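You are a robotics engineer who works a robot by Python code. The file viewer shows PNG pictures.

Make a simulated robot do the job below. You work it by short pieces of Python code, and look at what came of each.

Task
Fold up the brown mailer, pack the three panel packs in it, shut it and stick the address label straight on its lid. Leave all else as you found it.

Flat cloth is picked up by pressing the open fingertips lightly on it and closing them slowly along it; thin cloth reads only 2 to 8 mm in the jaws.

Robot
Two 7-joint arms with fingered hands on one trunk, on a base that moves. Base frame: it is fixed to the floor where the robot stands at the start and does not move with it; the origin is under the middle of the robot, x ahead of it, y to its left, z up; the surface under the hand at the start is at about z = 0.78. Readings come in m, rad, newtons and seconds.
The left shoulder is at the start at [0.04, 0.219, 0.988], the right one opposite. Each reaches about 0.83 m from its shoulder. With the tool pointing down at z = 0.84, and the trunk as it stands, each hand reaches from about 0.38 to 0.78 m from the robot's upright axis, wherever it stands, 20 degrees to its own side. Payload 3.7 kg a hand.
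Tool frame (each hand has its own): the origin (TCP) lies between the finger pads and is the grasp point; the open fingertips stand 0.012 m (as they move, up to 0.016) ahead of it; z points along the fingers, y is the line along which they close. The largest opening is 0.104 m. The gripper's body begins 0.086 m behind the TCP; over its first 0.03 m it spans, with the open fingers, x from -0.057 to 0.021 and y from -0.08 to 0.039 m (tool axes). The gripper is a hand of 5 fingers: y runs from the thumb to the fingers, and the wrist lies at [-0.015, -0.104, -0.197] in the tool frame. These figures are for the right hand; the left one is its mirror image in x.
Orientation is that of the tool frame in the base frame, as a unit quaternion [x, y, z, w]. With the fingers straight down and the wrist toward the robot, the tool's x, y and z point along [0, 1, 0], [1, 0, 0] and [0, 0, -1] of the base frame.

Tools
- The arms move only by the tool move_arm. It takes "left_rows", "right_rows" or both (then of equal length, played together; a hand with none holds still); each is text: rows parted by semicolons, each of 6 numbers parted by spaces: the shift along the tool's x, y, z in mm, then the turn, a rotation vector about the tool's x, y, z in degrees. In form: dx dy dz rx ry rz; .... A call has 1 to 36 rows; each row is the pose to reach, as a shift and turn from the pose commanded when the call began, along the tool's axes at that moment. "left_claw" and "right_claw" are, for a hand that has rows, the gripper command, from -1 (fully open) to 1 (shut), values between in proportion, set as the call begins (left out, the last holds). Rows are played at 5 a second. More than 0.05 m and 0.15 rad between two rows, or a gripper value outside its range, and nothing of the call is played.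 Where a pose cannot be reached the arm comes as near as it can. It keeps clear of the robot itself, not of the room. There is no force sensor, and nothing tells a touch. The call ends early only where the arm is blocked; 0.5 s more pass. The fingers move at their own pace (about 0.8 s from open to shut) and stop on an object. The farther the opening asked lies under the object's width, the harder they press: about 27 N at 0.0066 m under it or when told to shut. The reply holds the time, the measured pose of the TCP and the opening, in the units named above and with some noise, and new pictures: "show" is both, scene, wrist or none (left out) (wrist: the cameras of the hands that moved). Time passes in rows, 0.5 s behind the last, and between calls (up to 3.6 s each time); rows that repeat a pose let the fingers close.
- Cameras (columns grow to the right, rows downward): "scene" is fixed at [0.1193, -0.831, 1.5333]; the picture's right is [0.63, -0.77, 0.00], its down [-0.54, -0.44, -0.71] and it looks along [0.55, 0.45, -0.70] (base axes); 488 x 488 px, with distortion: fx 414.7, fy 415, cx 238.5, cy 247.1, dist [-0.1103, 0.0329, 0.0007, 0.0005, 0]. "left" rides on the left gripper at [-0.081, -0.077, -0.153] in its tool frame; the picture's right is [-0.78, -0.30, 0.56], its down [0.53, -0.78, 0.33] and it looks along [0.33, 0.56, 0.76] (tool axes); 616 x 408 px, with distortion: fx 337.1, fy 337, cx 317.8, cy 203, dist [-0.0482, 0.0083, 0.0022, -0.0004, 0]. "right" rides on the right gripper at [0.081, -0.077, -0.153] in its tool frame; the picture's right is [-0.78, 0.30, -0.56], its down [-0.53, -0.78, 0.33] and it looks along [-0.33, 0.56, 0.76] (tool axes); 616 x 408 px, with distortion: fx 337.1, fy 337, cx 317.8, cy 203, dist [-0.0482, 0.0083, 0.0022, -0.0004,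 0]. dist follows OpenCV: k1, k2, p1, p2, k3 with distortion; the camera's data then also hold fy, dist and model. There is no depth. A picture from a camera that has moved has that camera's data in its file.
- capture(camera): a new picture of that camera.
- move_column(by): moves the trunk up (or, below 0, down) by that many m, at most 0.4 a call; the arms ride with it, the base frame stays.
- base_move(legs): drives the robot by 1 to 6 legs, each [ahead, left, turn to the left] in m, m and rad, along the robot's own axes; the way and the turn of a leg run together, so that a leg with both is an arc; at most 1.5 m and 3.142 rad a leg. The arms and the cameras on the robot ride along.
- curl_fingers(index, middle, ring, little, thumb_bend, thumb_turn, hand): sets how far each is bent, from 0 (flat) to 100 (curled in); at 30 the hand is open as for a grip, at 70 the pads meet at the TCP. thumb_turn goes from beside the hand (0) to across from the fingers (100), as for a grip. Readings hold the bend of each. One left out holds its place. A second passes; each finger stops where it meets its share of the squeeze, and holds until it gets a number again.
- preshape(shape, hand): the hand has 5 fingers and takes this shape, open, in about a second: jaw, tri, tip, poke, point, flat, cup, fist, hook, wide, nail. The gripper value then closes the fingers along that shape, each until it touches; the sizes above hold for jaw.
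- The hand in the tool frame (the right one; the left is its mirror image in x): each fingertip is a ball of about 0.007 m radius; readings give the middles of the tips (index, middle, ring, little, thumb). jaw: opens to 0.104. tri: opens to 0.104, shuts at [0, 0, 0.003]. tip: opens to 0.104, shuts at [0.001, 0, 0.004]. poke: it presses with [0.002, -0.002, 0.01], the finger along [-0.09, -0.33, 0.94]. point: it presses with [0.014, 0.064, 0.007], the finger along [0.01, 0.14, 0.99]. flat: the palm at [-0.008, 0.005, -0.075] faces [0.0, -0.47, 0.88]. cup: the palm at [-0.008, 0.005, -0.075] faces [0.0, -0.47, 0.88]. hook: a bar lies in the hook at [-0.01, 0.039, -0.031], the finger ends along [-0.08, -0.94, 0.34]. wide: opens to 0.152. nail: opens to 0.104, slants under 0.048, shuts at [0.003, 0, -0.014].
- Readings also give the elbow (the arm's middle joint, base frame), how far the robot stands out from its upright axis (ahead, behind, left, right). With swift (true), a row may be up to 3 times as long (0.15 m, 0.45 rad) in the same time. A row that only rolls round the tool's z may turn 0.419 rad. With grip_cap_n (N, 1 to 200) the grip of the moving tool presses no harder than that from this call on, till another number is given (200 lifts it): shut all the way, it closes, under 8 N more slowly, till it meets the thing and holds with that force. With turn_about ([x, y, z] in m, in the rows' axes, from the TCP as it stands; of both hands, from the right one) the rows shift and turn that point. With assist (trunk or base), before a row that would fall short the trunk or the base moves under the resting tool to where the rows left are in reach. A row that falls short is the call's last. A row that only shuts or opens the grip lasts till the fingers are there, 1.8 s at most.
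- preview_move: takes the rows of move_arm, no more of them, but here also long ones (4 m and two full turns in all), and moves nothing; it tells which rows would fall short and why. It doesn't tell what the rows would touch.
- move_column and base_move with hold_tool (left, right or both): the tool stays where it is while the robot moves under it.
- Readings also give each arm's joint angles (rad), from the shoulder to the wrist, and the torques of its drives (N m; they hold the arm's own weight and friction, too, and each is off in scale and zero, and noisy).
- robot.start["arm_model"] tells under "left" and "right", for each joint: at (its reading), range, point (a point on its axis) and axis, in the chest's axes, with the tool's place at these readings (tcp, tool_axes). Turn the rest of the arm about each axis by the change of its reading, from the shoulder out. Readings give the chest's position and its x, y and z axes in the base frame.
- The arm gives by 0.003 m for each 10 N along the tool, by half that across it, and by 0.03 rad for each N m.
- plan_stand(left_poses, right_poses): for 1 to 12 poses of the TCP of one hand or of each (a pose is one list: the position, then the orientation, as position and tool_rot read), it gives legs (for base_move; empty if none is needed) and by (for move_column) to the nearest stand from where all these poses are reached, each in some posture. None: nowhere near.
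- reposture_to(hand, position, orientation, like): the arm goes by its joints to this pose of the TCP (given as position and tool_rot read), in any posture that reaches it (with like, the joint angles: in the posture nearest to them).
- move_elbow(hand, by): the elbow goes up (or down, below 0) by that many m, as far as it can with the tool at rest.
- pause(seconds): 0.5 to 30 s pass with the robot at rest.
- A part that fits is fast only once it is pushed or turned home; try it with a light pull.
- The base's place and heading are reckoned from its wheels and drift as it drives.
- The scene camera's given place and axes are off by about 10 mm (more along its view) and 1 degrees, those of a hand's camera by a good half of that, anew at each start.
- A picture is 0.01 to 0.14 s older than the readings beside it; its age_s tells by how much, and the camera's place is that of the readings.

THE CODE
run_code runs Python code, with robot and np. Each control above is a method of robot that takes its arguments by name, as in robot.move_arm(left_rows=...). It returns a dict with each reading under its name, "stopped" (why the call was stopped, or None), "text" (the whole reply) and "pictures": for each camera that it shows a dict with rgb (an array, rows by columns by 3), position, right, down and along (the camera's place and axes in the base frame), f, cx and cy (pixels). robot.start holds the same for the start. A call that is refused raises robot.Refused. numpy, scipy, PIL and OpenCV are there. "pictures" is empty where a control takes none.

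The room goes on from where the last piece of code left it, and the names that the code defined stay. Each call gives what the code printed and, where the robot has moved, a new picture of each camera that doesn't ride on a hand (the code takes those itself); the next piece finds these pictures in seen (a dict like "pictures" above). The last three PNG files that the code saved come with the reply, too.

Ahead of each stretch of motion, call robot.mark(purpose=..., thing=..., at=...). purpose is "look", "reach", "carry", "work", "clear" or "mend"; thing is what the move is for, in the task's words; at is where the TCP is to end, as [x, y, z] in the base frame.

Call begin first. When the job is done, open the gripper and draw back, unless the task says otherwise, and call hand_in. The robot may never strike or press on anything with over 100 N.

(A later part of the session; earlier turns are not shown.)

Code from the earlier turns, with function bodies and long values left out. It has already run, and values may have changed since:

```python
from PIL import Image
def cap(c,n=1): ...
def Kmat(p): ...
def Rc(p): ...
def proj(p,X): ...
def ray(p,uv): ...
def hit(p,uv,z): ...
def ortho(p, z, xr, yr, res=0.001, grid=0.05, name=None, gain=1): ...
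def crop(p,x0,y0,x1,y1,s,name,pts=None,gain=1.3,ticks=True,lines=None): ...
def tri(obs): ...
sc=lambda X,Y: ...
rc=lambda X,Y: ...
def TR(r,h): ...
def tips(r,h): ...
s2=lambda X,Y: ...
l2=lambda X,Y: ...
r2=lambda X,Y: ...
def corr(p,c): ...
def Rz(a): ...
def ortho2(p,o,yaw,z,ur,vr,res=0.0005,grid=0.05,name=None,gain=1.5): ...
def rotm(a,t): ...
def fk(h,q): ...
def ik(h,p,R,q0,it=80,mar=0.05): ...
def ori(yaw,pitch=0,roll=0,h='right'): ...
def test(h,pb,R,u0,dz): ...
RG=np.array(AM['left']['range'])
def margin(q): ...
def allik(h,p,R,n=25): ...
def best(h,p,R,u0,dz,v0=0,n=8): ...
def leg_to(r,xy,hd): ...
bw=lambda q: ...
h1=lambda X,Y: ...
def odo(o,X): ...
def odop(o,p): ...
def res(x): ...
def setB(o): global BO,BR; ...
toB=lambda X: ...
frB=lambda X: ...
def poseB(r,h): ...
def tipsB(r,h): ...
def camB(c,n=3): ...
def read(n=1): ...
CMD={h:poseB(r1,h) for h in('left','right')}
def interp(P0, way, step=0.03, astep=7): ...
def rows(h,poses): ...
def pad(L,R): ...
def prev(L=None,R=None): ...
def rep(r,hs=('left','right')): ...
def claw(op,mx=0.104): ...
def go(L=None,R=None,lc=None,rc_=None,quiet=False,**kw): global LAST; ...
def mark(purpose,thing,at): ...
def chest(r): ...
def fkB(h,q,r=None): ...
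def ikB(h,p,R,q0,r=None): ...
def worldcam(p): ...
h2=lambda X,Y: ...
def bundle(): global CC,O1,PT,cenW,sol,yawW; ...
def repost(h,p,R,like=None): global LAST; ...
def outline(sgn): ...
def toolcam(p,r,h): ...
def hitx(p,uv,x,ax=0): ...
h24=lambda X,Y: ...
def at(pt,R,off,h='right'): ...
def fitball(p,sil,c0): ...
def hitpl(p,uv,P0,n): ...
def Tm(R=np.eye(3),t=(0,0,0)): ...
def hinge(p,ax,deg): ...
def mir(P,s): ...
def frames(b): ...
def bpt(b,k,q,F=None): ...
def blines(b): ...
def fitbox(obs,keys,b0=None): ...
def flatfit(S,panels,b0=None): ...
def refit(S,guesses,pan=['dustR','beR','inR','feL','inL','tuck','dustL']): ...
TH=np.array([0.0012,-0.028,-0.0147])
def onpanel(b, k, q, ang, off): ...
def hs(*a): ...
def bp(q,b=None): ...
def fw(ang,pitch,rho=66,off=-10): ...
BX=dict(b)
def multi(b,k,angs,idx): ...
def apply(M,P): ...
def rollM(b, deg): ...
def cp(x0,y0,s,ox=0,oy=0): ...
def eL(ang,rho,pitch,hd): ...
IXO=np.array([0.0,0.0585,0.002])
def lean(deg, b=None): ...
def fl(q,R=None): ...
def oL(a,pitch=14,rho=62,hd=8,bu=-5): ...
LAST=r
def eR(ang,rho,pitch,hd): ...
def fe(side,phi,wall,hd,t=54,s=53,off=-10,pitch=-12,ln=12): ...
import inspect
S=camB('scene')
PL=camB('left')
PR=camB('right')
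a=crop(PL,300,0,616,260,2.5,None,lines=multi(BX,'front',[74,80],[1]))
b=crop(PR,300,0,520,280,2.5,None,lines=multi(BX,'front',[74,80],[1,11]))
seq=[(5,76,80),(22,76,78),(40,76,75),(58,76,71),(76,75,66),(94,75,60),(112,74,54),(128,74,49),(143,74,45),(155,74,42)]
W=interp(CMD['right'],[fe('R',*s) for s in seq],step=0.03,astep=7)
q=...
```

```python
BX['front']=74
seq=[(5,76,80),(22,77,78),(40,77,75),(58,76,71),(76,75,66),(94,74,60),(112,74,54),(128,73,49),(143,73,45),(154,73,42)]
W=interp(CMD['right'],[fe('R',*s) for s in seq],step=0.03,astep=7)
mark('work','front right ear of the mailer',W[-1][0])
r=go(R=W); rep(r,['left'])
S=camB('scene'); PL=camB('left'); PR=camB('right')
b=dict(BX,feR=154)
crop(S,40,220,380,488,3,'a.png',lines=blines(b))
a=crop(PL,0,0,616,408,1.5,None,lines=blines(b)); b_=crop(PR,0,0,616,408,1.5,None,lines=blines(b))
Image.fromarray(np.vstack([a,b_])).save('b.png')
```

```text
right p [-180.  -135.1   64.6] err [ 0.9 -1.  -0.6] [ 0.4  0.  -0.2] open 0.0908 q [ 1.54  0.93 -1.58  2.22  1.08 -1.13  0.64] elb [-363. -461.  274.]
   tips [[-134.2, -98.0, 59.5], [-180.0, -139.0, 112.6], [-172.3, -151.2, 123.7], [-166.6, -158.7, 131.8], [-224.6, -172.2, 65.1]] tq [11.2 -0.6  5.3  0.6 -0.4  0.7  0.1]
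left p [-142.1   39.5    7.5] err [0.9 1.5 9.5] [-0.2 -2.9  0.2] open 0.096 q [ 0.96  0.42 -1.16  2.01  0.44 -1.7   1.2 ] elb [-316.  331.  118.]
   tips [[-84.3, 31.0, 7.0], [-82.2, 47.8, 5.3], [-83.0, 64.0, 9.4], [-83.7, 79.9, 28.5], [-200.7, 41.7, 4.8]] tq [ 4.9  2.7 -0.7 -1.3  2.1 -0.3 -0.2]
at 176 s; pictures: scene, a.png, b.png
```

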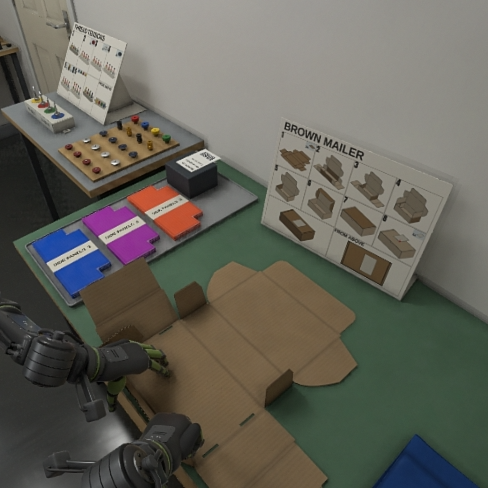

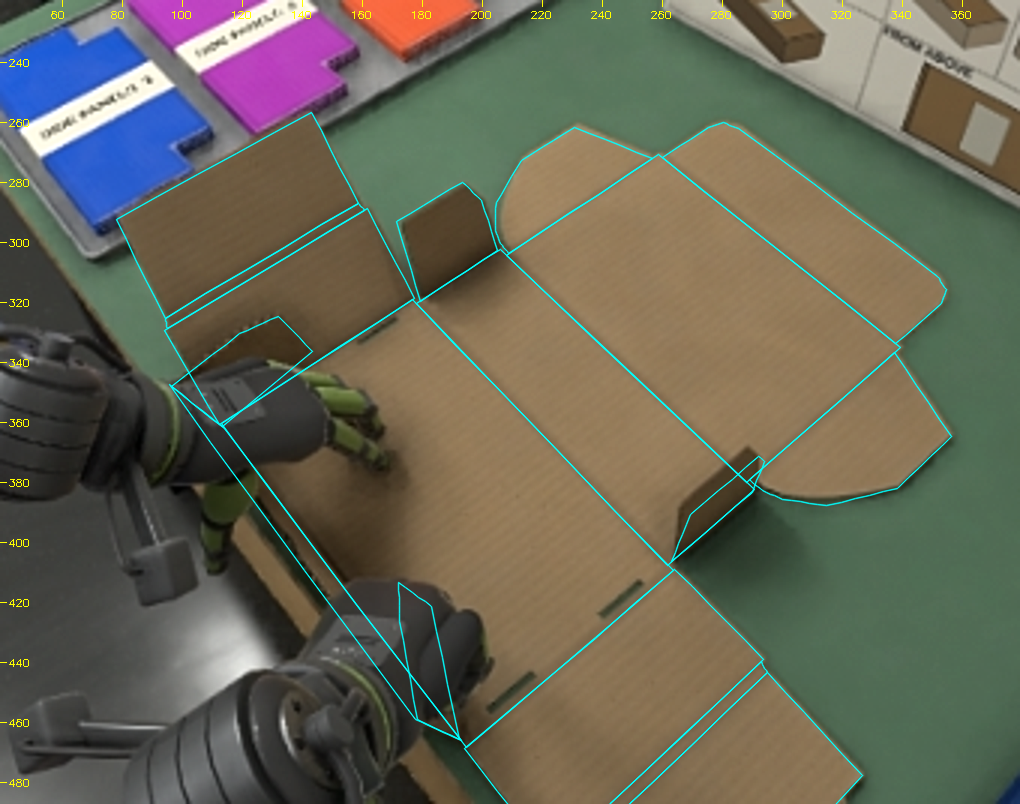

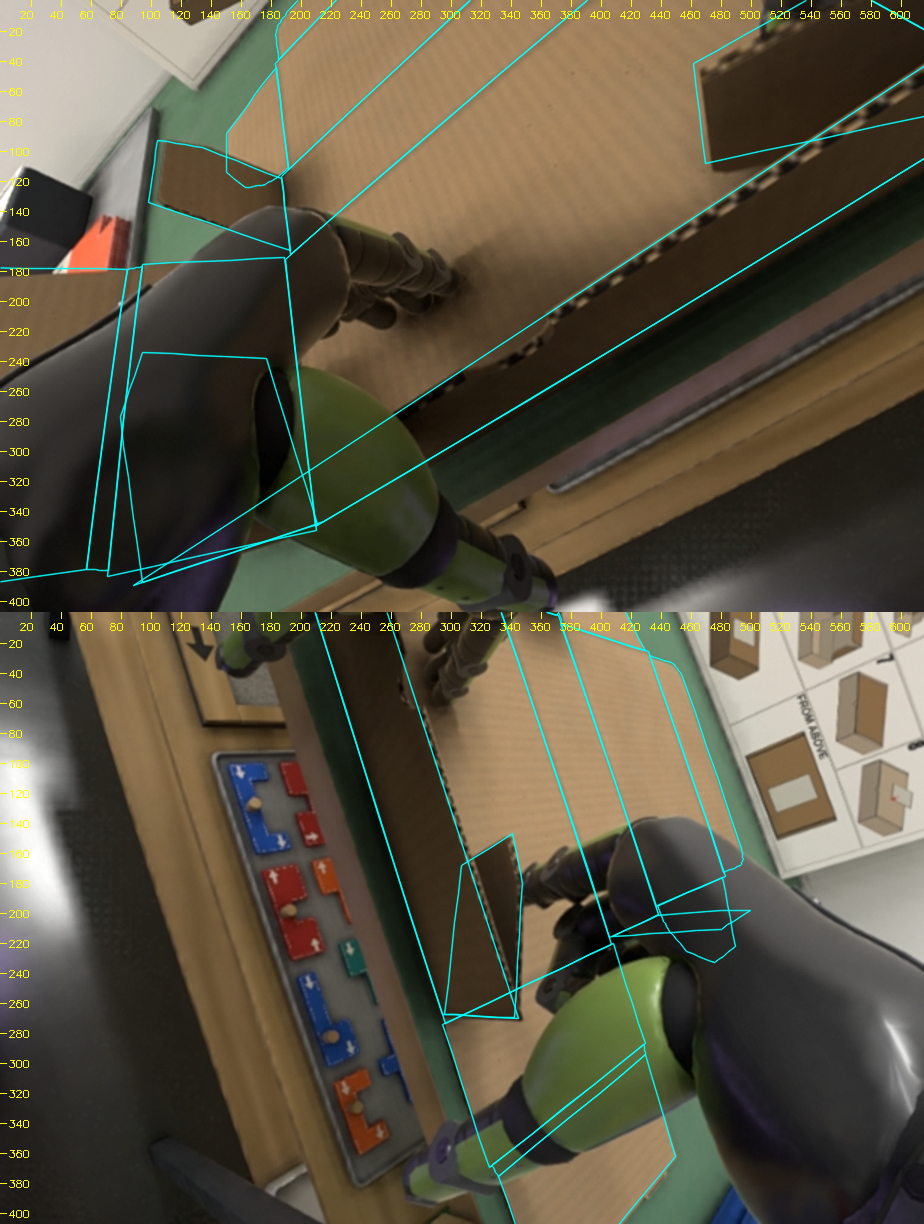

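```python
def sideR(side,hd,pitch,ln=0,b=None):
    b=b or BX; h='left' if side=='L' else 'right'; sg=1 if side=='L' else -1
    return lean(ln,b)@ori(b['yaw']-sg*hd,pitch,0,h)
def roll_pose(side,F,pitch,op,hd=90,ln=0,bu=0,b=None):
    # middle fingertip centre at (w,z)=F mm, over bu
    b=b or BX; h='left' if side=='L' else 'right'; sg=1 if side=='L' else -1
    R=sideR(side,hd,pitch,ln,b)
    return at(bp((bu,sg*F[0],F[1]),b),R,(-0.011,op/2+0.007,0.005),h)
def earpose(th,s=24,t=60,ln=18,hd=90,pitch=0,b=None):
    b=dict(b or BX,back=th,beR=90)
    return (bpt(b,'beR',(80.5+s,-134-t,-1.5))[0],lean(ln,b)@ori(b['yaw']+hd,pitch))
def chk(h,W,q=None):
    q=np.array(LAST[h+'_joint angles']) if q is None else q
    for P in W:
        q,e=ikB(h,P[0],P[1],q); el=fkB(h,q)[2][3]
        print((P[0]*1000).round(0),np.round(q,2),'e %.4f m %.2f'%(e,margin(q).min()),'elb',(el*1000).round(0))
    return q
print(RG.T)
print('ear'); chk('right',[earpose(t) for t in (0,20,40,60,85)])
for hd in (90,78):
  print('rollL',hd); chk('left',[roll_pose('L',F,p,0.05,hd) for F,p in [((250,90),55),((224,97),55),((170,118),52),((125,110),48),((105,90),45),((90,66),22),((86,45),0)]]+[roll_pose('L',(122,35),0,0.013,hd)],np.array([1.3,1.0,-1.3,1.5,1.5,-1.1,-0.5]))
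  print('rollR',hd); chk('right',[roll_pose('R',F,p,0.05,hd) for F,p in [((275,70),55),((245,80),55),((170,118),52),((125,110),48),((105,90),45),((90,66),22),((86,45),0)]]+[roll_pose('R',(122,35),0,0.013,hd)],np.array([1.3,1.0,-1.3,1.5,1.5,-1.1,-0.5]))
```

```text
[[-1.152 -0.401 -2.566  0.035 -2.862 -2.007 -3.002]
 [ 2.967  2.566  2.566  2.513  2.862  2.007  3.002]]
ear
[  32. -147.   60.] [ 1.46  0.54 -1.45  1.    1.96 -1.06 -1.33] e 0.0002 m 0.90 elb [-289. -361.  252.]
[  10. -146.   65.] [ 1.47  0.61 -1.46  1.16  1.94 -1.02 -1.25] e 0.0000 m 0.92 elb [-301. -382.  255.]
[ -12. -146.   61.] [ 1.47  0.68 -1.48  1.3   1.91 -0.98 -1.17] e 0.0000 m 0.95 elb [-313. -400.  255.]
[ -32. -145.   51.] [ 1.45  0.73 -1.5   1.41  1.88 -0.94 -1.12] e 0.0000 m 0.98 elb [-323. -413.  252.]
[ -49. -145.   29.] [ 1.41  0.77 -1.52  1.49  1.84 -0.88 -1.09] e 0.0000 m 1.02 elb [-333. -423.  244.]
rollL 90
[-73. 264.  67.] [ 1.08  0.63 -0.93  0.45  2.65 -1.85 -1.78] e 0.0001 m 0.16 elb [-324.  397.  164.]
[-74. 238.  74.] [ 1.02  0.68 -0.91  0.66  2.67 -1.71 -1.72] e 0.0000 m 0.19 elb [-338.  409.  156.]
[-75. 185.  96.] [ 1.01  0.72 -0.92  0.96  2.65 -1.48 -1.61] e 0.0000 m 0.21 elb [-347.  421.  157.]
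[-76. 142.  90.] [ 1.01  0.71 -0.96  1.08  2.59 -1.33 -1.56] e 0.0001 m 0.28 elb [-344.  416.  156.]
[-77. 123.  71.] [ 1.01  0.68 -1.    1.11  2.54 -1.28 -1.55] e 0.0000 m 0.33 elb [-340.  410.  152.]
[-77. 113.  59.] [ 1.22  0.7  -1.22  1.26  2.24 -1.17 -1.27] e 0.0000 m 0.62 elb [-322.  412.  198.]
[-77. 109.  50.] [ 1.42  0.61 -1.43  1.32  1.97 -1.2  -0.98] e 0.0000 m 0.80 elb [-295.  388.  243.]
[-77. 127.  40.] [ 1.4   0.64 -1.43  1.31  1.97 -1.21 -1.03] e 0.0000 m 0.80 elb [-301.  397.  238.]
rollR 90
[ -87. -306.   47.] [ 1.12  0.64 -1.17  0.25  2.81 -1.96 -1.9 ] e 0.0116 m 0.05 elb [-328. -390.  172.]
[ -86. -276.   57.] [ 1.07  0.7  -1.1   0.49  2.81 -1.81 -1.83] e 0.0001 m 0.05 elb [-342. -405.  167.]
[ -84. -202.   96.] [ 1.05  0.81 -1.08  0.99  2.79 -1.44 -1.68] e 0.0002 m 0.07 elb [-366. -433.  173.]
[ -83. -159.   90.] [ 1.07  0.79 -1.11  1.12  2.73 -1.29 -1.63] e 0.0001 m 0.13 elb [-361. -429.  174.]
[ -83. -140.   71.] [ 1.07  0.77 -1.15  1.14  2.68 -1.23 -1.62] e 0.0000 m 0.18 elb [-356. -423.  171.]
[ -83. -130.   59.] [ 1.3   0.77 -1.37  1.29  2.36 -1.11 -1.32] e 0.0000 m 0.50 elb [-338. -423.  219.]
[ -83. -126.   50.] [ 1.51  0.67 -1.58  1.36  2.07 -1.12 -1.01] e 0.0000 m 0.79 elb [-311. -398.  265.]
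[ -83. -144.   40.] [ 1.49  0.71 -1.58  1.35  2.08 -1.13 -1.06] e 0.0000 m 0.78 elb [-317. -406.  260.]
rollL 78
[-78. 261.  67.] [ 0.85  0.87 -0.84  0.96  2.76 -1.42 -1.72] e 0.0000 m 0.11 elb [-392.  455.  145.]
[-79. 235.  74.] [ 0.83  0.87 -0.84  1.07  2.76 -1.33 -1.7 ] e 0.0000 m 0.11 elb [-395.  456.  144.]
[-80. 182.  96.] [ 0.86  0.89 -0.88  1.28  2.7  -1.12 -1.59] e 0.0000 m 0.16 elb [-393.  459.  151.]
[-81. 139.  90.] [ 0.9   0.86 -0.95  1.38  2.61 -0.99 -1.51] e 0.0001 m 0.25 elb [-383.  452.  152.]
[-82. 120.  71.] [ 0.91  0.83 -1.    1.4   2.55 -0.93 -1.49] e 0.0000 m 0.31 elb [-377.  445.  149.]
[-83. 110.  59.] [ 1.23  0.82 -1.3   1.5   2.18 -0.88 -1.06] e 0.0001 m 0.68 elb [-345.  442.  208.]
[-84. 107.  50.] [ 1.48  0.69 -1.54  1.48  1.91 -1.02 -0.71] e 0.0001 m 0.96 elb [-307.  408.  257.]
[-79. 124.  40.] [ 1.46  0.71 -1.53  1.45  1.92 -1.03 -0.77] e 0.0000 m 0.94 elb [-312.  414.  251.]
rollR 78
[ -91. -303.   47.] [ 0.84  0.88 -0.85  0.81  2.79 -1.54 -1.79] e 0.0000 m 0.08 elb [-403. -449.  146.]
[ -91. -273.   57.] [ 0.81  0.9  -0.85  0.97  2.8  -1.41 -1.76] e 0.0000 m 0.07 elb [-412. -455.  145.]
[ -89. -199.   96.] [ 0.84  0.94 -0.88  1.31  2.74 -1.12 -1.61] e 0.0000 m 0.12 elb [-414. -462.  156.]
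[ -88. -156.   90.] [ 0.88  0.91 -0.94  1.41  2.65 -0.98 -1.54] e 0.0001 m 0.21 elb [-404. -456.  157.]
[ -88. -137.   71.] [ 0.89  0.88 -0.99  1.43  2.59 -0.92 -1.51] e 0.0000 m 0.27 elb [-397. -450.  155.]
[ -89. -127.   59.] [ 1.22  0.88 -1.3   1.52  2.2  -0.87 -1.06] e 0.0001 m 0.66 elb [-365. -448.  211.]
[ -89. -123.   50.] [ 1.48  0.74 -1.53  1.51  1.9  -1.01 -0.7 ] e 0.0001 m 0.96 elb [-325. -415.  258.]
[ -86. -141.   40.] [ 1.45  0.77 -1.53  1.48  1.92 -1.02 -0.76] e 0.0000 m 0.94 elb [-330. -421.  253.]
at 176 s; pictures: none, as the robot has not moved
```

```python
yb=BX['yaw']
Rp=interp(CMD['right'],[fe('R',134,73,47)+(1,),fe('R',114,73,53,s=58)+(1,),fe('R',95,73,59,s=68)+(1,),fe('R',80,73,63,s=100)+(2,)])
RE=ori(70,33)
PH0=at(bp((-20,-322,100)),RE,TH)
n0=len(Rp)
Rp+=interp(Rp[-1],[PH0+(7,)])
LG=ori(yb-8,19,0,'left'); G=onpanel(BX,'front',(-80.5-54,46),67,-1.5)
p0=CMD['left'][0]
Lp=[CMD['left']]*n0+interp(CMD['left'],[((-0.146,0.038,0.022),ori(-4,2,0,'left'),2),(G,LG,5)])
prev(Lp,Rp)
for P in Lp[n0:]: print((P[0]*1000).round(0))
for P in Rp: print(((P[0]+P[1]@IXO)*1000).round(0),((P[0]+P[1]@np.array([0,-0.059,0.002]))*1000).round(0))
```

```text
every row is in reach
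left fingertips at the last pose, as now bent (base frame): [[0.323, -0.446, 0.849], [0.329, -0.43, 0.848], [0.333, -0.414, 0.852], [0.33, -0.397, 0.869], [0.221, -0.409, 0.813]]
right fingertips at the last pose, as now bent (base frame): [[0.334, -0.73, 0.918], [0.305, -0.805, 0.924], [0.316, -0.818, 0.93], [0.324, -0.827, 0.935], [0.288, -0.818, 0.853]]
[-144.   38.   10.]
[-146.   38.   22.]
[-151.   38.   27.]
[-156.   39.   33.]
[-161.   39.   38.]
[-166.   39.   44.]
[-171.   40.   49.]
[-124. -111.   64.] [-207. -193.   72.]
[-118. -129.   71.] [-193. -219.   81.]
[-120. -147.   81.] [-186. -244.   93.]
[-127. -154.   96.] [-189. -253.  108.]
[-133. -161.  111.] [-192. -262.  124.]
[-123. -172.  114.] [-179. -276.  116.]
[-114. -184.  117.] [-166. -289.  108.]
[-104. -197.  121.] [-153. -302.  100.]
[ -95. -210.  124.] [-140. -314.   92.]
[ -86. -224.  127.] [-127. -325.   84.]
[ -77. -239.  130.] [-114. -336.   76.]
[ -67. -254.  133.] [-101. -347.   69.]
at 178 s; pictures: scene
```

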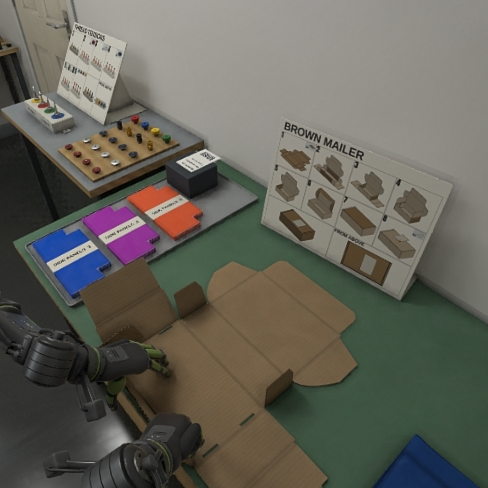

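```python
mark('clear','front right ear of the mailer',Rp[n0-1][0])
r=go(R=Rp[:n0],quiet=True)
mark('reach','brown mailer front wall',G)
r=go(L=Lp[n0:],R=Rp[n0:],lc=claw(0.045),rc_=claw(0.04))
S=camB('scene'); PL=camB('left'); PR=camB('right')
b=dict(BX,feR=88,front=67,beR=90)
crop(S,40,220,380,488,3,'a.png',lines=blines(b))
a=crop(PL,0,0,616,408,1.5,None,lines=blines(b)); b_=crop(PR,0,0,616,408,1.5,None,lines=blines(b))
Image.fromarray(np.vstack([a,b_])).save('b.png')
```

```text
left p [-173.5   40.1   49. ] err [-2.7  0.5 -0.1] [-0.1 -0.2 -0.2] open 0.0417 q [ 0.91  0.52 -1.25  2.31  0.13 -1.66  1.24] elb [-334.  363.  115.]
   tips [[-149.2, 30.5, 53.4], [-144.6, 46.2, 54.6], [-140.3, 61.6, 59.2], [-140.6, 78.4, 71.0], [-199.2, 43.5, 36.3]] tq [11.5  2.   3.2  3.1 -0.9  0.2 -0.2]
right p [ -82.9 -301.7  102. ] err [ 1.7 -0.7 -0.9] [ 0.3 -0.   0.3] open 0.0391 q [ 1.18  1.14 -1.23  1.26  2.64 -1.14 -1.48] elb [-430. -496.  233.]
   tips [[-79.1, -288.5, 127.5], [-84.1, -332.9, 138.6], [-71.6, -344.7, 144.8], [-63.3, -352.2, 150.0], [-95.0, -330.4, 99.7]] tq [12.   4.6  6.4  0.8  1.1  0.2  0. ]
at 181 s; pictures: scene, a.png, b.png
```

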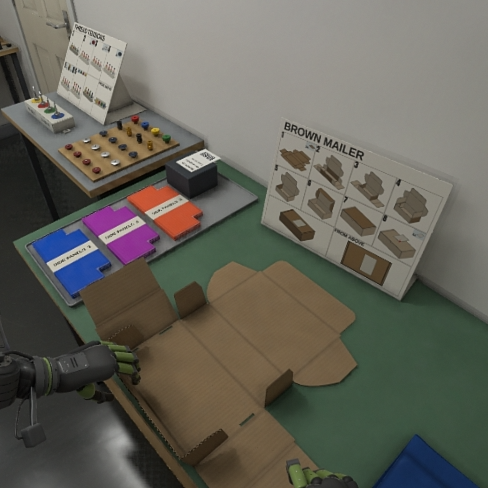

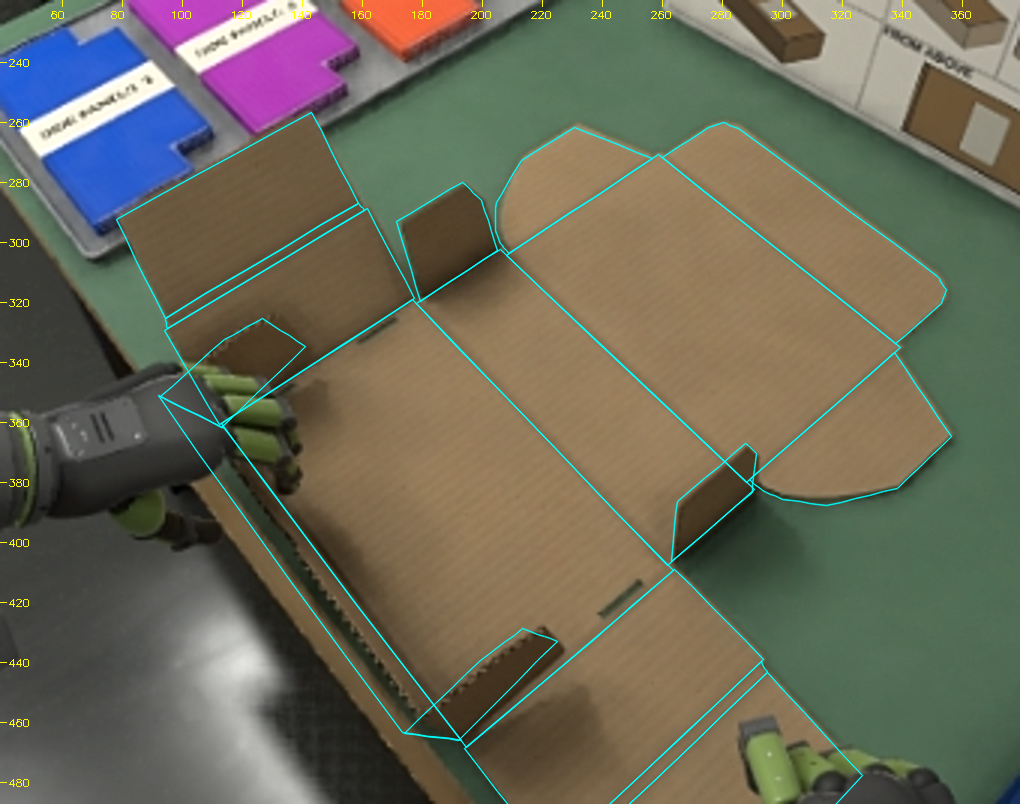

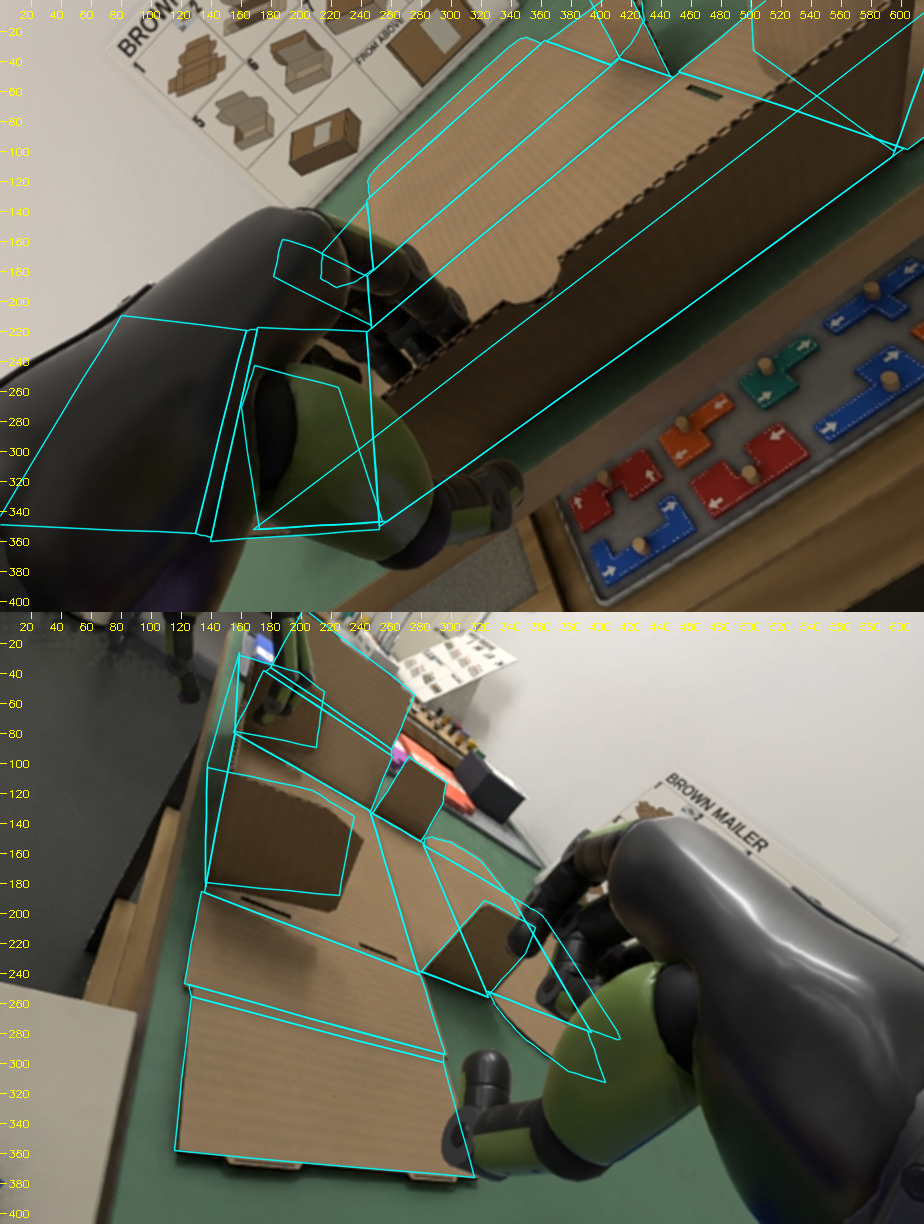

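```python
f=cp(40,220,3); g=cp(0,0,1.5); g2=cp(0,0,1.5,0,612)
ob=[(S,'feR',(-84,-212),f(563,649)),(S,'feR',(-141,-212),f(544,627)),(PR,'feR',(-141,-212),g2(363,838)),(PR,'feR',(-84,-212),g2(338,908)),(PR,'feR',(-153,-187),g2(326,803))]
b=fitbox(ob,['front','feR'],dict(BX,feR=88))
a=crop(PL,200,0,616,300,2,None,lines=multi(b,'front',[76,80,84],[1]))
c=crop(PR,100,20,340,260,2.5,None,lines=blines(b))
Image.fromarray(hs(a,c)).save('a.png')
```

```text
{'front': np.float64(73.9), 'feR': np.float64(85.3)} res [1.0, -0.4, -0.9, -0.1, -0.4, -2.0, -1.1, 1.3, -0.2, 1.4]
at 181 s; pictures: a.png
```

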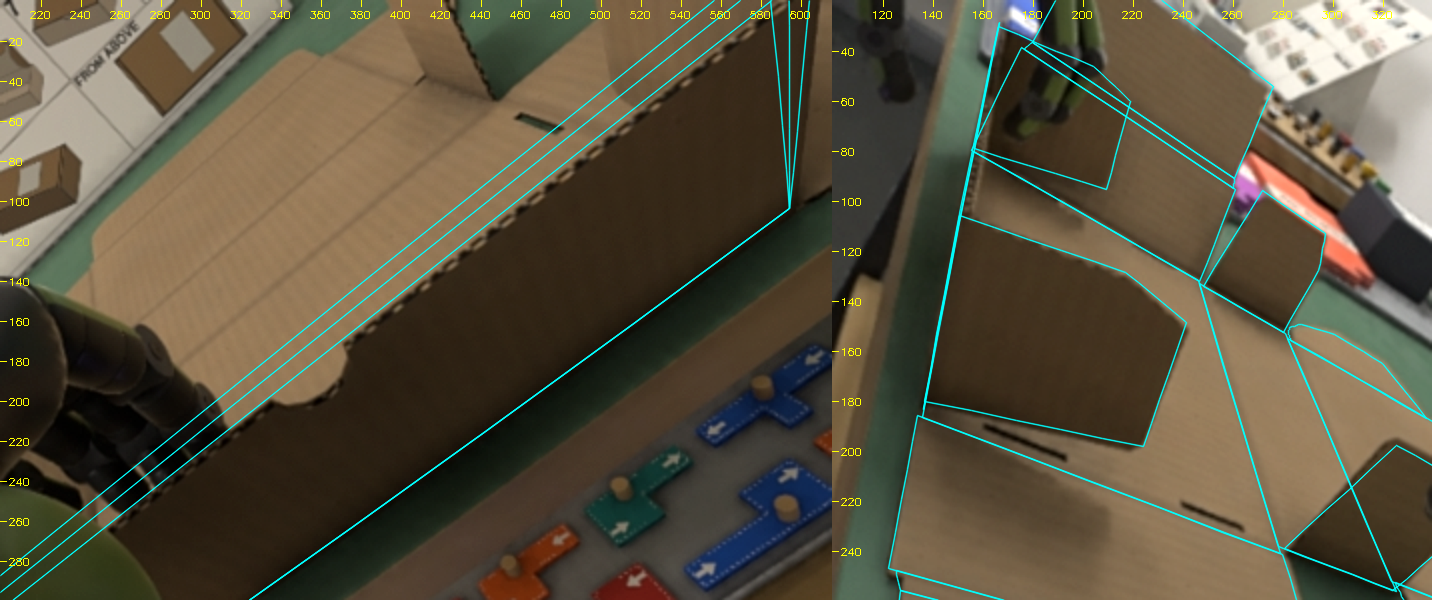

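```python
BX.update(front=74,feR=85,beR=88)
GL=onpanel(BX,'front',(-80.5-53,46),73,-1.5)+[0.002,0,0]; LG=ori(yb-8,17,0,'left')
mark('reach','brown mailer front wall',GL)
r=go(L=interp(CMD['left'],[(GL,LG,2)])+[(GL,LG)]*2,lc=1)
PHI=(GL+[0.004,0.010,0.052],ori(yb-8,9,0,'left'))
mark('work','brown mailer',PHI[0])
Lp=interp(CMD['left'],[PHI+(5,)])
Rp=interp(CMD['right'],[at(bp((-20,-322,72)),RE,TH)+(5,)])
r=go(L=Lp,R=Rp)
S=camB('scene'); PR=camB('right')
bl=dict(BX,tilt=6.4,z=43,v=BX['v']+9)
a=crop(S,70,220,390,488,3,None,gain=1.6,lines=blines(bl)); c=crop(PR,0,0,616,408,1.5,None,gain=1.6,lines=blines(bl))
Image.fromarray(hs(a,c)).save('a.png')
```

```text
left p [-163.4   40.6   49.5] err [-0.1  1.1 -0.7] [-0.  -0.4 -0.1] open 0.0092 q [ 0.94  0.52 -1.24  2.28  0.19 -1.66  1.23] elb [-329.  362.  119.]
   tips [[-154.5, 33.1, 47.9], [-149.3, 48.7, 49.8], [-145.4, 66.3, 53.8], [-146.7, 81.6, 65.0], [-176.7, 41.6, 41.8]] tq [11.3  1.2  3.2  3.2 -0.9  0.2 -0.1]
left p [-160.8   50.   103.5] err [-1.6  0.5  1.3] [-0.   0.1 -0.1] open 0.0001 q [ 1.07  0.48 -1.05  2.24  0.54 -1.8   1.13] elb [-305.  354.  151.]
   tips [[-157.2, 43.0, 99.2], [-155.5, 59.3, 102.0], [-156.0, 78.0, 102.2], [-153.5, 92.0, 115.3], [-168.2, 50.2, 101.2]] tq [12.4  0.8  3.4  1.8 -0.8  0.2 -0.1]
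right p [ -84.2 -300.9   73.8] err [ 0.4  0.2 -1.1] [ 0.3 -0.   0.3] open 0.0398 q [ 1.06  1.12 -1.12  1.25  2.6  -1.14 -1.51] elb [-432. -493.  215.]
   tips [[-80.2, -286.0, 99.8], [-85.4, -332.0, 110.4], [-73.0, -343.9, 116.6], [-64.6, -351.4, 121.8], [-96.8, -329.2, 71.0]] tq [12.3  5.6  6.4  1.3  1.   0.2  0.1]
at 185 s; pictures: scene, a.png
```

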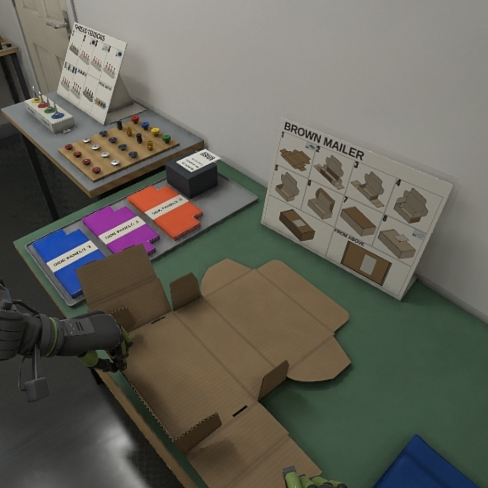

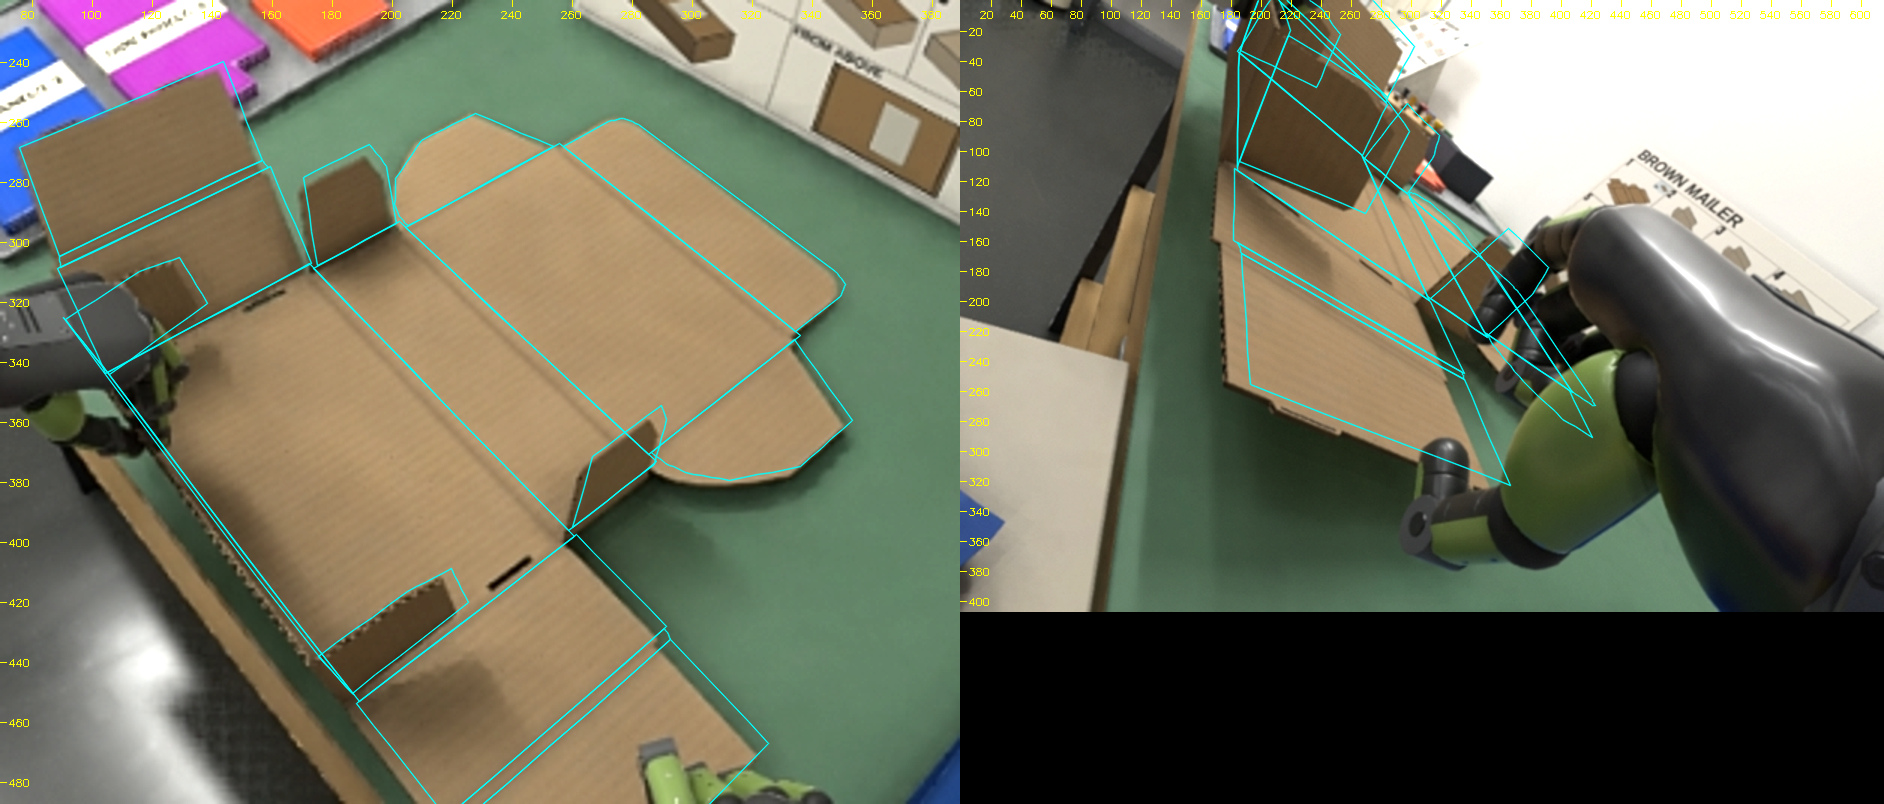

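```python
f=cp(70,220,3); g=cp(0,0,1.5,960)
ob=[(S,'base',q,f(*p)) for q,p in [((26.3,131.3),(245,309)),((60,131.3),(285,292)),((60,-131.3),(530,558)),((26.3,-131.3),(489,588))]]
ob+=[(S,'inR',(76,-298.5),f(760,750)),(S,'outR',(82,-215),f(658,633))]
ob+=[(PR,'inR',(-75.5,-298),g(1224,383)),(PR,'outR',(-82,-215),g(1213,238)),(PR,'outR',(-82,-139),g(1219,165)),(PR,'base',(26.3,-131.3),g(1361,261)),(PR,'base',(60,-131.3),g(1391,284)),(PR,'inR',(-59,-298),g(1272,402)),(PR,'inR',(-27,-298),g(1341,430))]
bl=fitbox(ob,['u','v','yaw','z','tilt','roll','outR'],bl)
print(bpt(bl,'inR',[(-75,-298),(-20,-298),(75,-298),(-20,-222)])*1000)
a=crop(S,70,220,390,488,3,None,gain=1.6,lines=blines(bl)); c=crop(PR,100,0,460,408,2,None,gain=1.6,lines=blines(bl))
Image.fromarray(hs(a,c)).save('a.png')
```

```text
{'u': np.float64(-75.7), 'v': np.float64(0.6), 'yaw': np.float64(-1.3), 'z': np.float64(39.5), 'tilt': np.float64(7.7), 'roll': np.float64(0.9), 'outR': np.float64(1.3)} res [-0.6, 0.8, -0.4, -0.6, 0.4, 0.1, -0.1, 0.7, -0.3, 1.8, -0.5, 1.7, 1.4, 0.3, 1.2, 0.3, 0.1, 1.5, -0.5, -0.6, 1.9, -0.2, -1.7, -0.7, -0.3, -0.3]
[[-156.946 -295.615   48.508]
 [-102.455 -296.851   41.145]
 [  -8.335 -298.986   28.428]
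 [-100.804 -220.871   40.615]]
at 185 s; pictures: a.png
```

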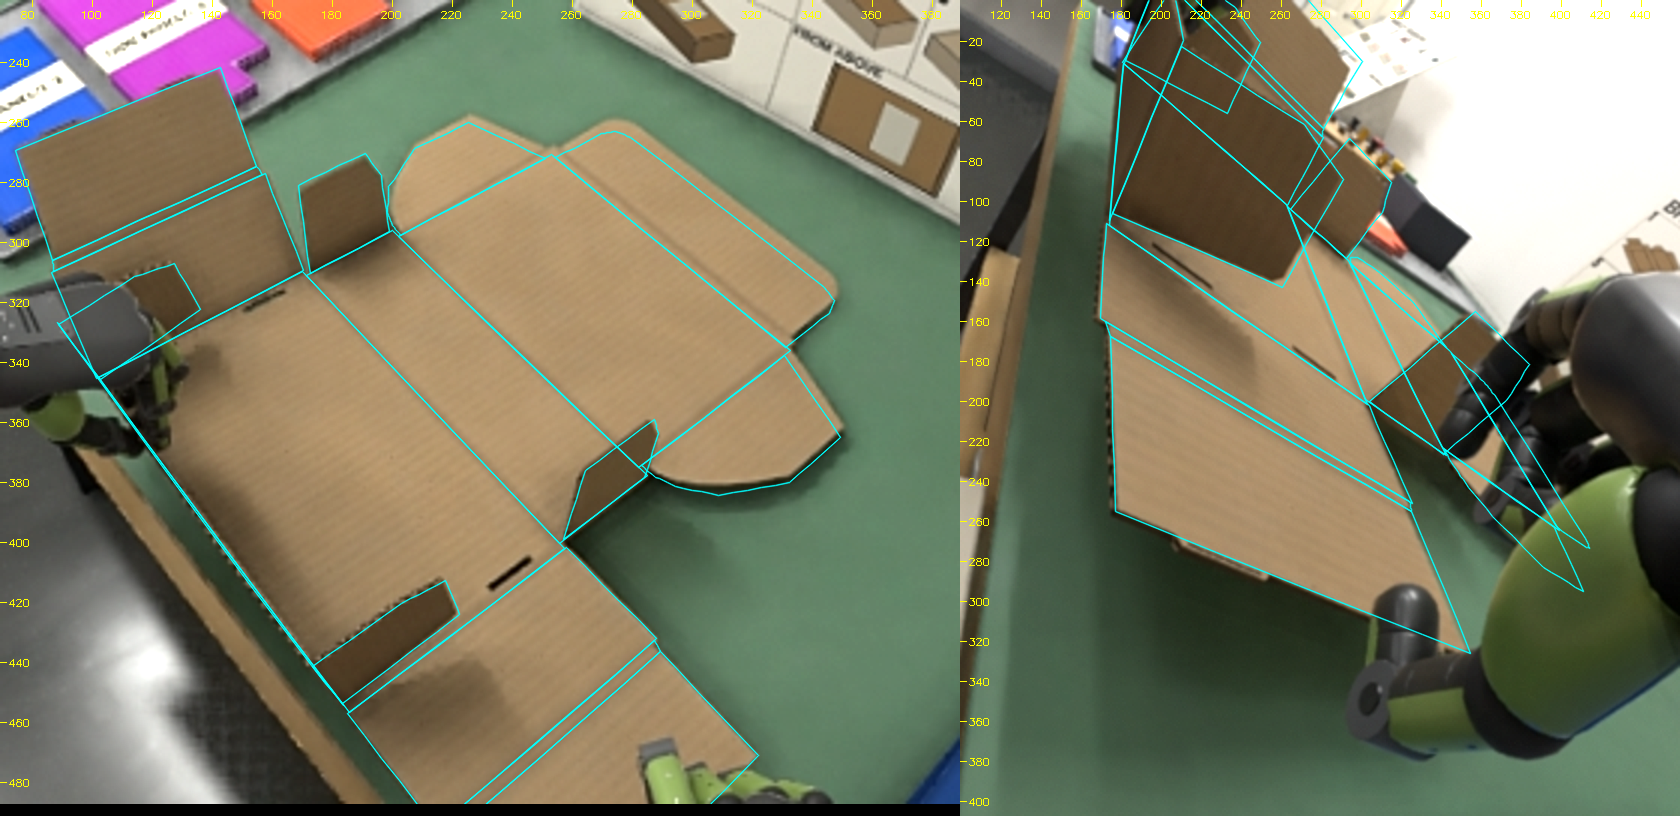

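```python
mark('reach','brown mailer right side flap',at((-0.090,-0.278,0.023),RE,TH)[0])
Rp=interp(CMD['right'],[at((-0.098,-0.318,0.040),RE,TH)+(2,),at((-0.097,-0.313,0.023),RE,TH)+(1,),at((-0.090,-0.278,0.022),RE,TH)+(2,)])
PLOW=(GL+[0.004,0.010,0.001],ori(yb-8,16,0,'left'))
Lp=[CMD['left']]*5+interp(CMD['left'],[PLOW+(4,)])
r=go(L=Lp,R=Rp)
HLR=ori(-3,-1,0,'left'); HP=np.array([-0.143,0.044,-0.002])
mark('reach','brown mailer',HP)
p0=CMD['left'][0]
r=go(L=interp(CMD['left'],[(p0,None,2),((-0.150,0.046,0.040),ori(-6,5,0,'left'),2),((-0.143,0.044,0.02),HLR,2),(HP,HLR,3)]),lc=-1); rep(r,['right'])
S=camB('scene',3); PR=camB('right',2)
b=list(refit(S,[dict(u=-69,v=1,yaw=-1.5)],['dustR','tuck','dustL']))[0]
print(b['u'],b['v'],b['yaw'])
b.update(outR=10,topR=4,inR=4)
a=crop(S,70,220,390,488,2.6,None,gain=1.6,lines=blines(b)); c=crop(PR,0,0,616,408,1.5,None,gain=1.6,lines=blines(b))
Image.fromarray(hs(a,c)).save('a.png')
```

```text
left p [-161.3   49.7   51.5] err [-2.1  0.2  0.3] [ 0.1 -0.2 -0.1] open 0.0001 q [ 0.94  0.55 -1.2   2.27  0.24 -1.64  1.2 ] elb [-329.  373.  124.]
   tips [[-157.2, 42.6, 47.8], [-156.1, 59.1, 49.7], [-156.6, 77.0, 51.4], [-155.4, 91.8, 63.4], [-168.3, 49.7, 48.3]] tq [11.   1.3  2.7  2.1 -0.7  0.  -0.1]
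right p [ -77.9 -248.5   25.7] err [0.2 0.3 0.8] [ 0.3 -0.2  0.2] open 0.0399 q [ 0.92  1.01 -1.05  1.29  2.52 -1.01 -1.52] elb [-416. -475.  180.]
   tips [[-73.8, -233.6, 51.7], [-79.1, -279.7, 62.3], [-66.7, -291.5, 68.5], [-58.4, -299.0, 73.8], [-89.8, -277.9, 22.8]] tq [12.7  5.1  6.4  1.6  1.1  0.1  0.1]
left p [-143.3   45.     8.9] err [-0.3  1.  10.9] [-0.5 -1.8  0. ] open 0.0955 q [ 0.96  0.44 -1.15  2.01  0.46 -1.68  1.19] elb [-319.  339.  118.]
   tips [[-84.5, 36.1, 7.7], [-83.1, 53.0, 7.0], [-82.1, 70.0, 9.8], [-84.2, 86.2, 28.8], [-203.9, 47.7, 6.9]] tq [ 5.6  4.5 -0.7 -1.8  1.  -0.3 -0.2]
right p [ -79.7 -249.7   26.3] err [-1.6 -0.8  1.4] [ 0.3 -0.3  0.2] open 0.04 q [ 0.92  1.01 -1.05  1.29  2.52 -1.01 -1.52] elb [-419. -477.  179.]
   tips [[-75.7, -234.8, 52.3], [-81.1, -280.8, 62.9], [-68.7, -292.7, 69.2], [-60.4, -300.2, 74.4], [-93.9, -277.7, 22.6]] tq [13.   5.5  6.1  1.8  1.2  0.   0.1]
[-66.33   2.    -1.36] 0.81
-66.3349198726032 2.000933087699564 -1.3568441883358309
at 194 s; pictures: scene, a.png
```

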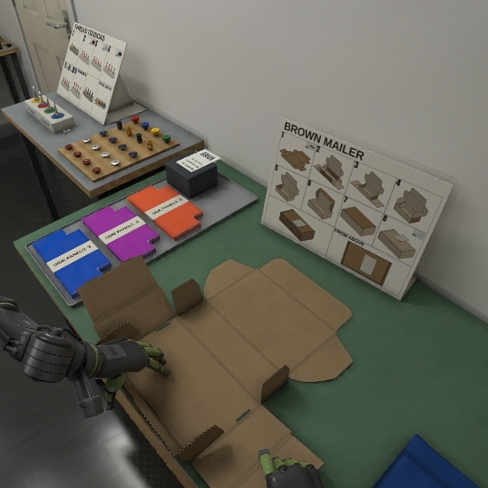

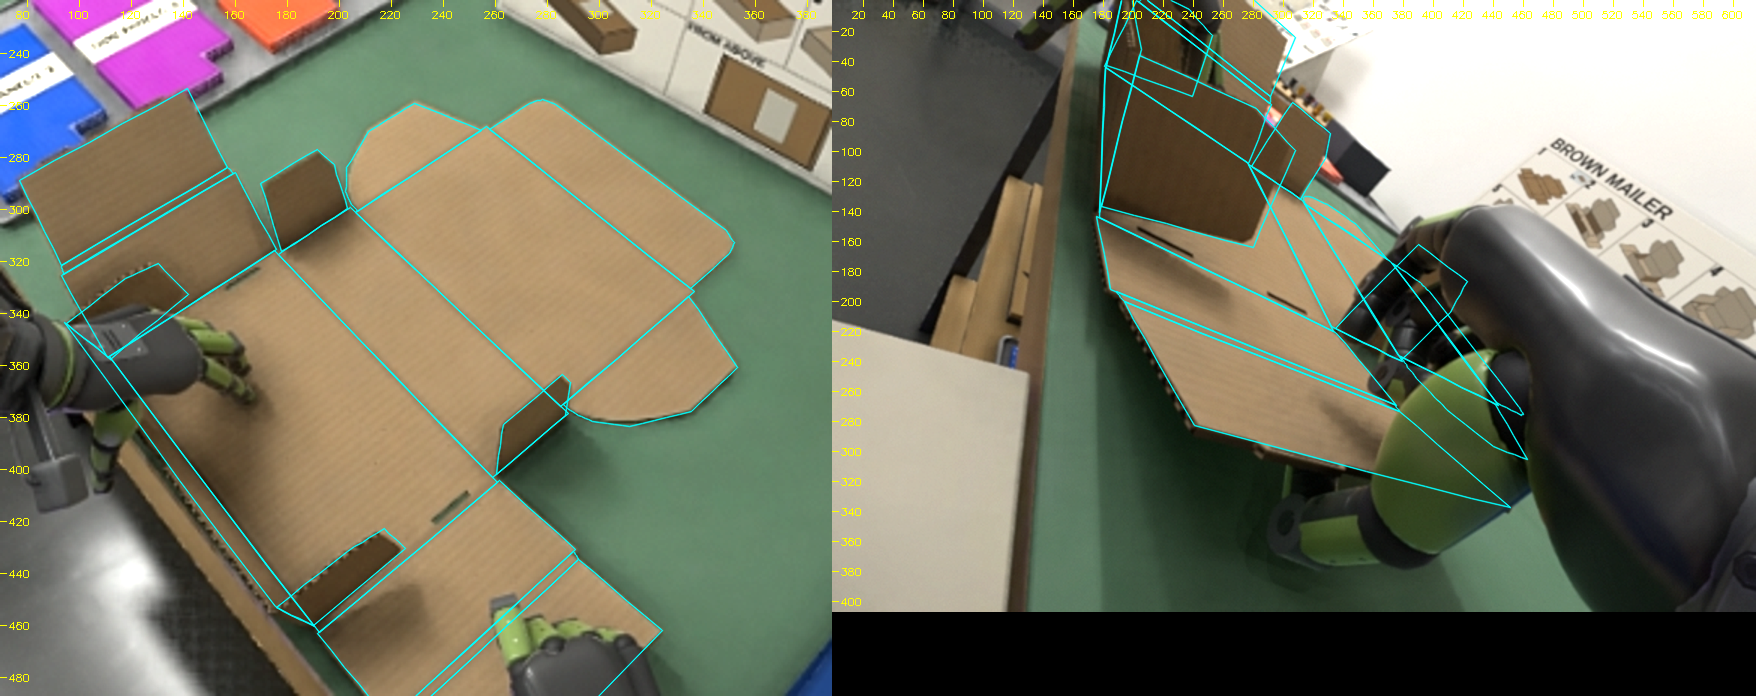

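```python
BX.update(u=b['u'],v=b['v'],yaw=b['yaw']); yb=BX['yaw']
def flap(side,a,b1,b2,rho,bu,off,b=None):
    sg=1 if side=='L' else -1
    bb=dict(b or BX); bb['out'+side]=a; bb['top'+side]=b1; bb['in'+side]=b2
    return bpt(bb,'in'+side,(bu,sg*(222+rho),off))[0]
def fR(a,bb,rho=57,off=-10,pitch=33): return at(flap('R',a,bb,bb,rho,-17,off),ori(70,pitch),TH)
Rp=interp(CMD['right'],[fR(18,8.5)+(1,),fR(26,13.5,pitch=31)+(1,),fR(34,18,pitch=29)+(1,),fR(41,22,pitch=27)+(1,),fR(48,26,pitch=25)+(1,)])
for P in Rp: print(((P[0]+P[1]@TH)*1000).round(0))
prev(R=Rp)
mark('work','brown mailer right side flap',Rp[-1][0])
r=go(R=Rp)
S=camB('scene',3); PR=camB('right',2)
b=dict(BX,outR=48,topR=26,inR=26)
a=crop(S,70,220,390,488,2.6,None,gain=1.6,lines=blines(b)); c=crop(PR,0,0,616,408,1.5,None,gain=1.6,lines=blines(b))
Image.fromarray(hs(a,c)).save('a.png')
```

```text
[ -90. -267.   51.]
[ -89. -253.   77.]
[ -89. -233.   98.]
[ -88. -212.  112.]
[ -88. -189.  121.]
every row is in reach
right fingertips at the last pose, as now bent (base frame): [[0.347, -0.619, 0.927], [0.336, -0.661, 0.945], [0.347, -0.674, 0.951], [0.355, -0.683, 0.957], [0.319, -0.662, 0.906]]
right p [ -77.4 -160.3  122.8] err [-1.5 -0.3  3.3] [ 0.2 -0.3  0.1] open 0.04 q [ 1.26  0.97 -1.21  1.56  2.2  -0.88 -0.94] elb [-382. -467.  228.]
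   tips [[-72.2, -142.2, 146.4], [-77.0, -186.4, 163.2], [-64.3, -197.4, 170.4], [-55.7, -204.2, 176.2], [-92.2, -188.1, 124.0]] tq [12.   1.7  6.   1.1  0.8  0.5  0.1]
at 198 s; pictures: scene, a.png
```

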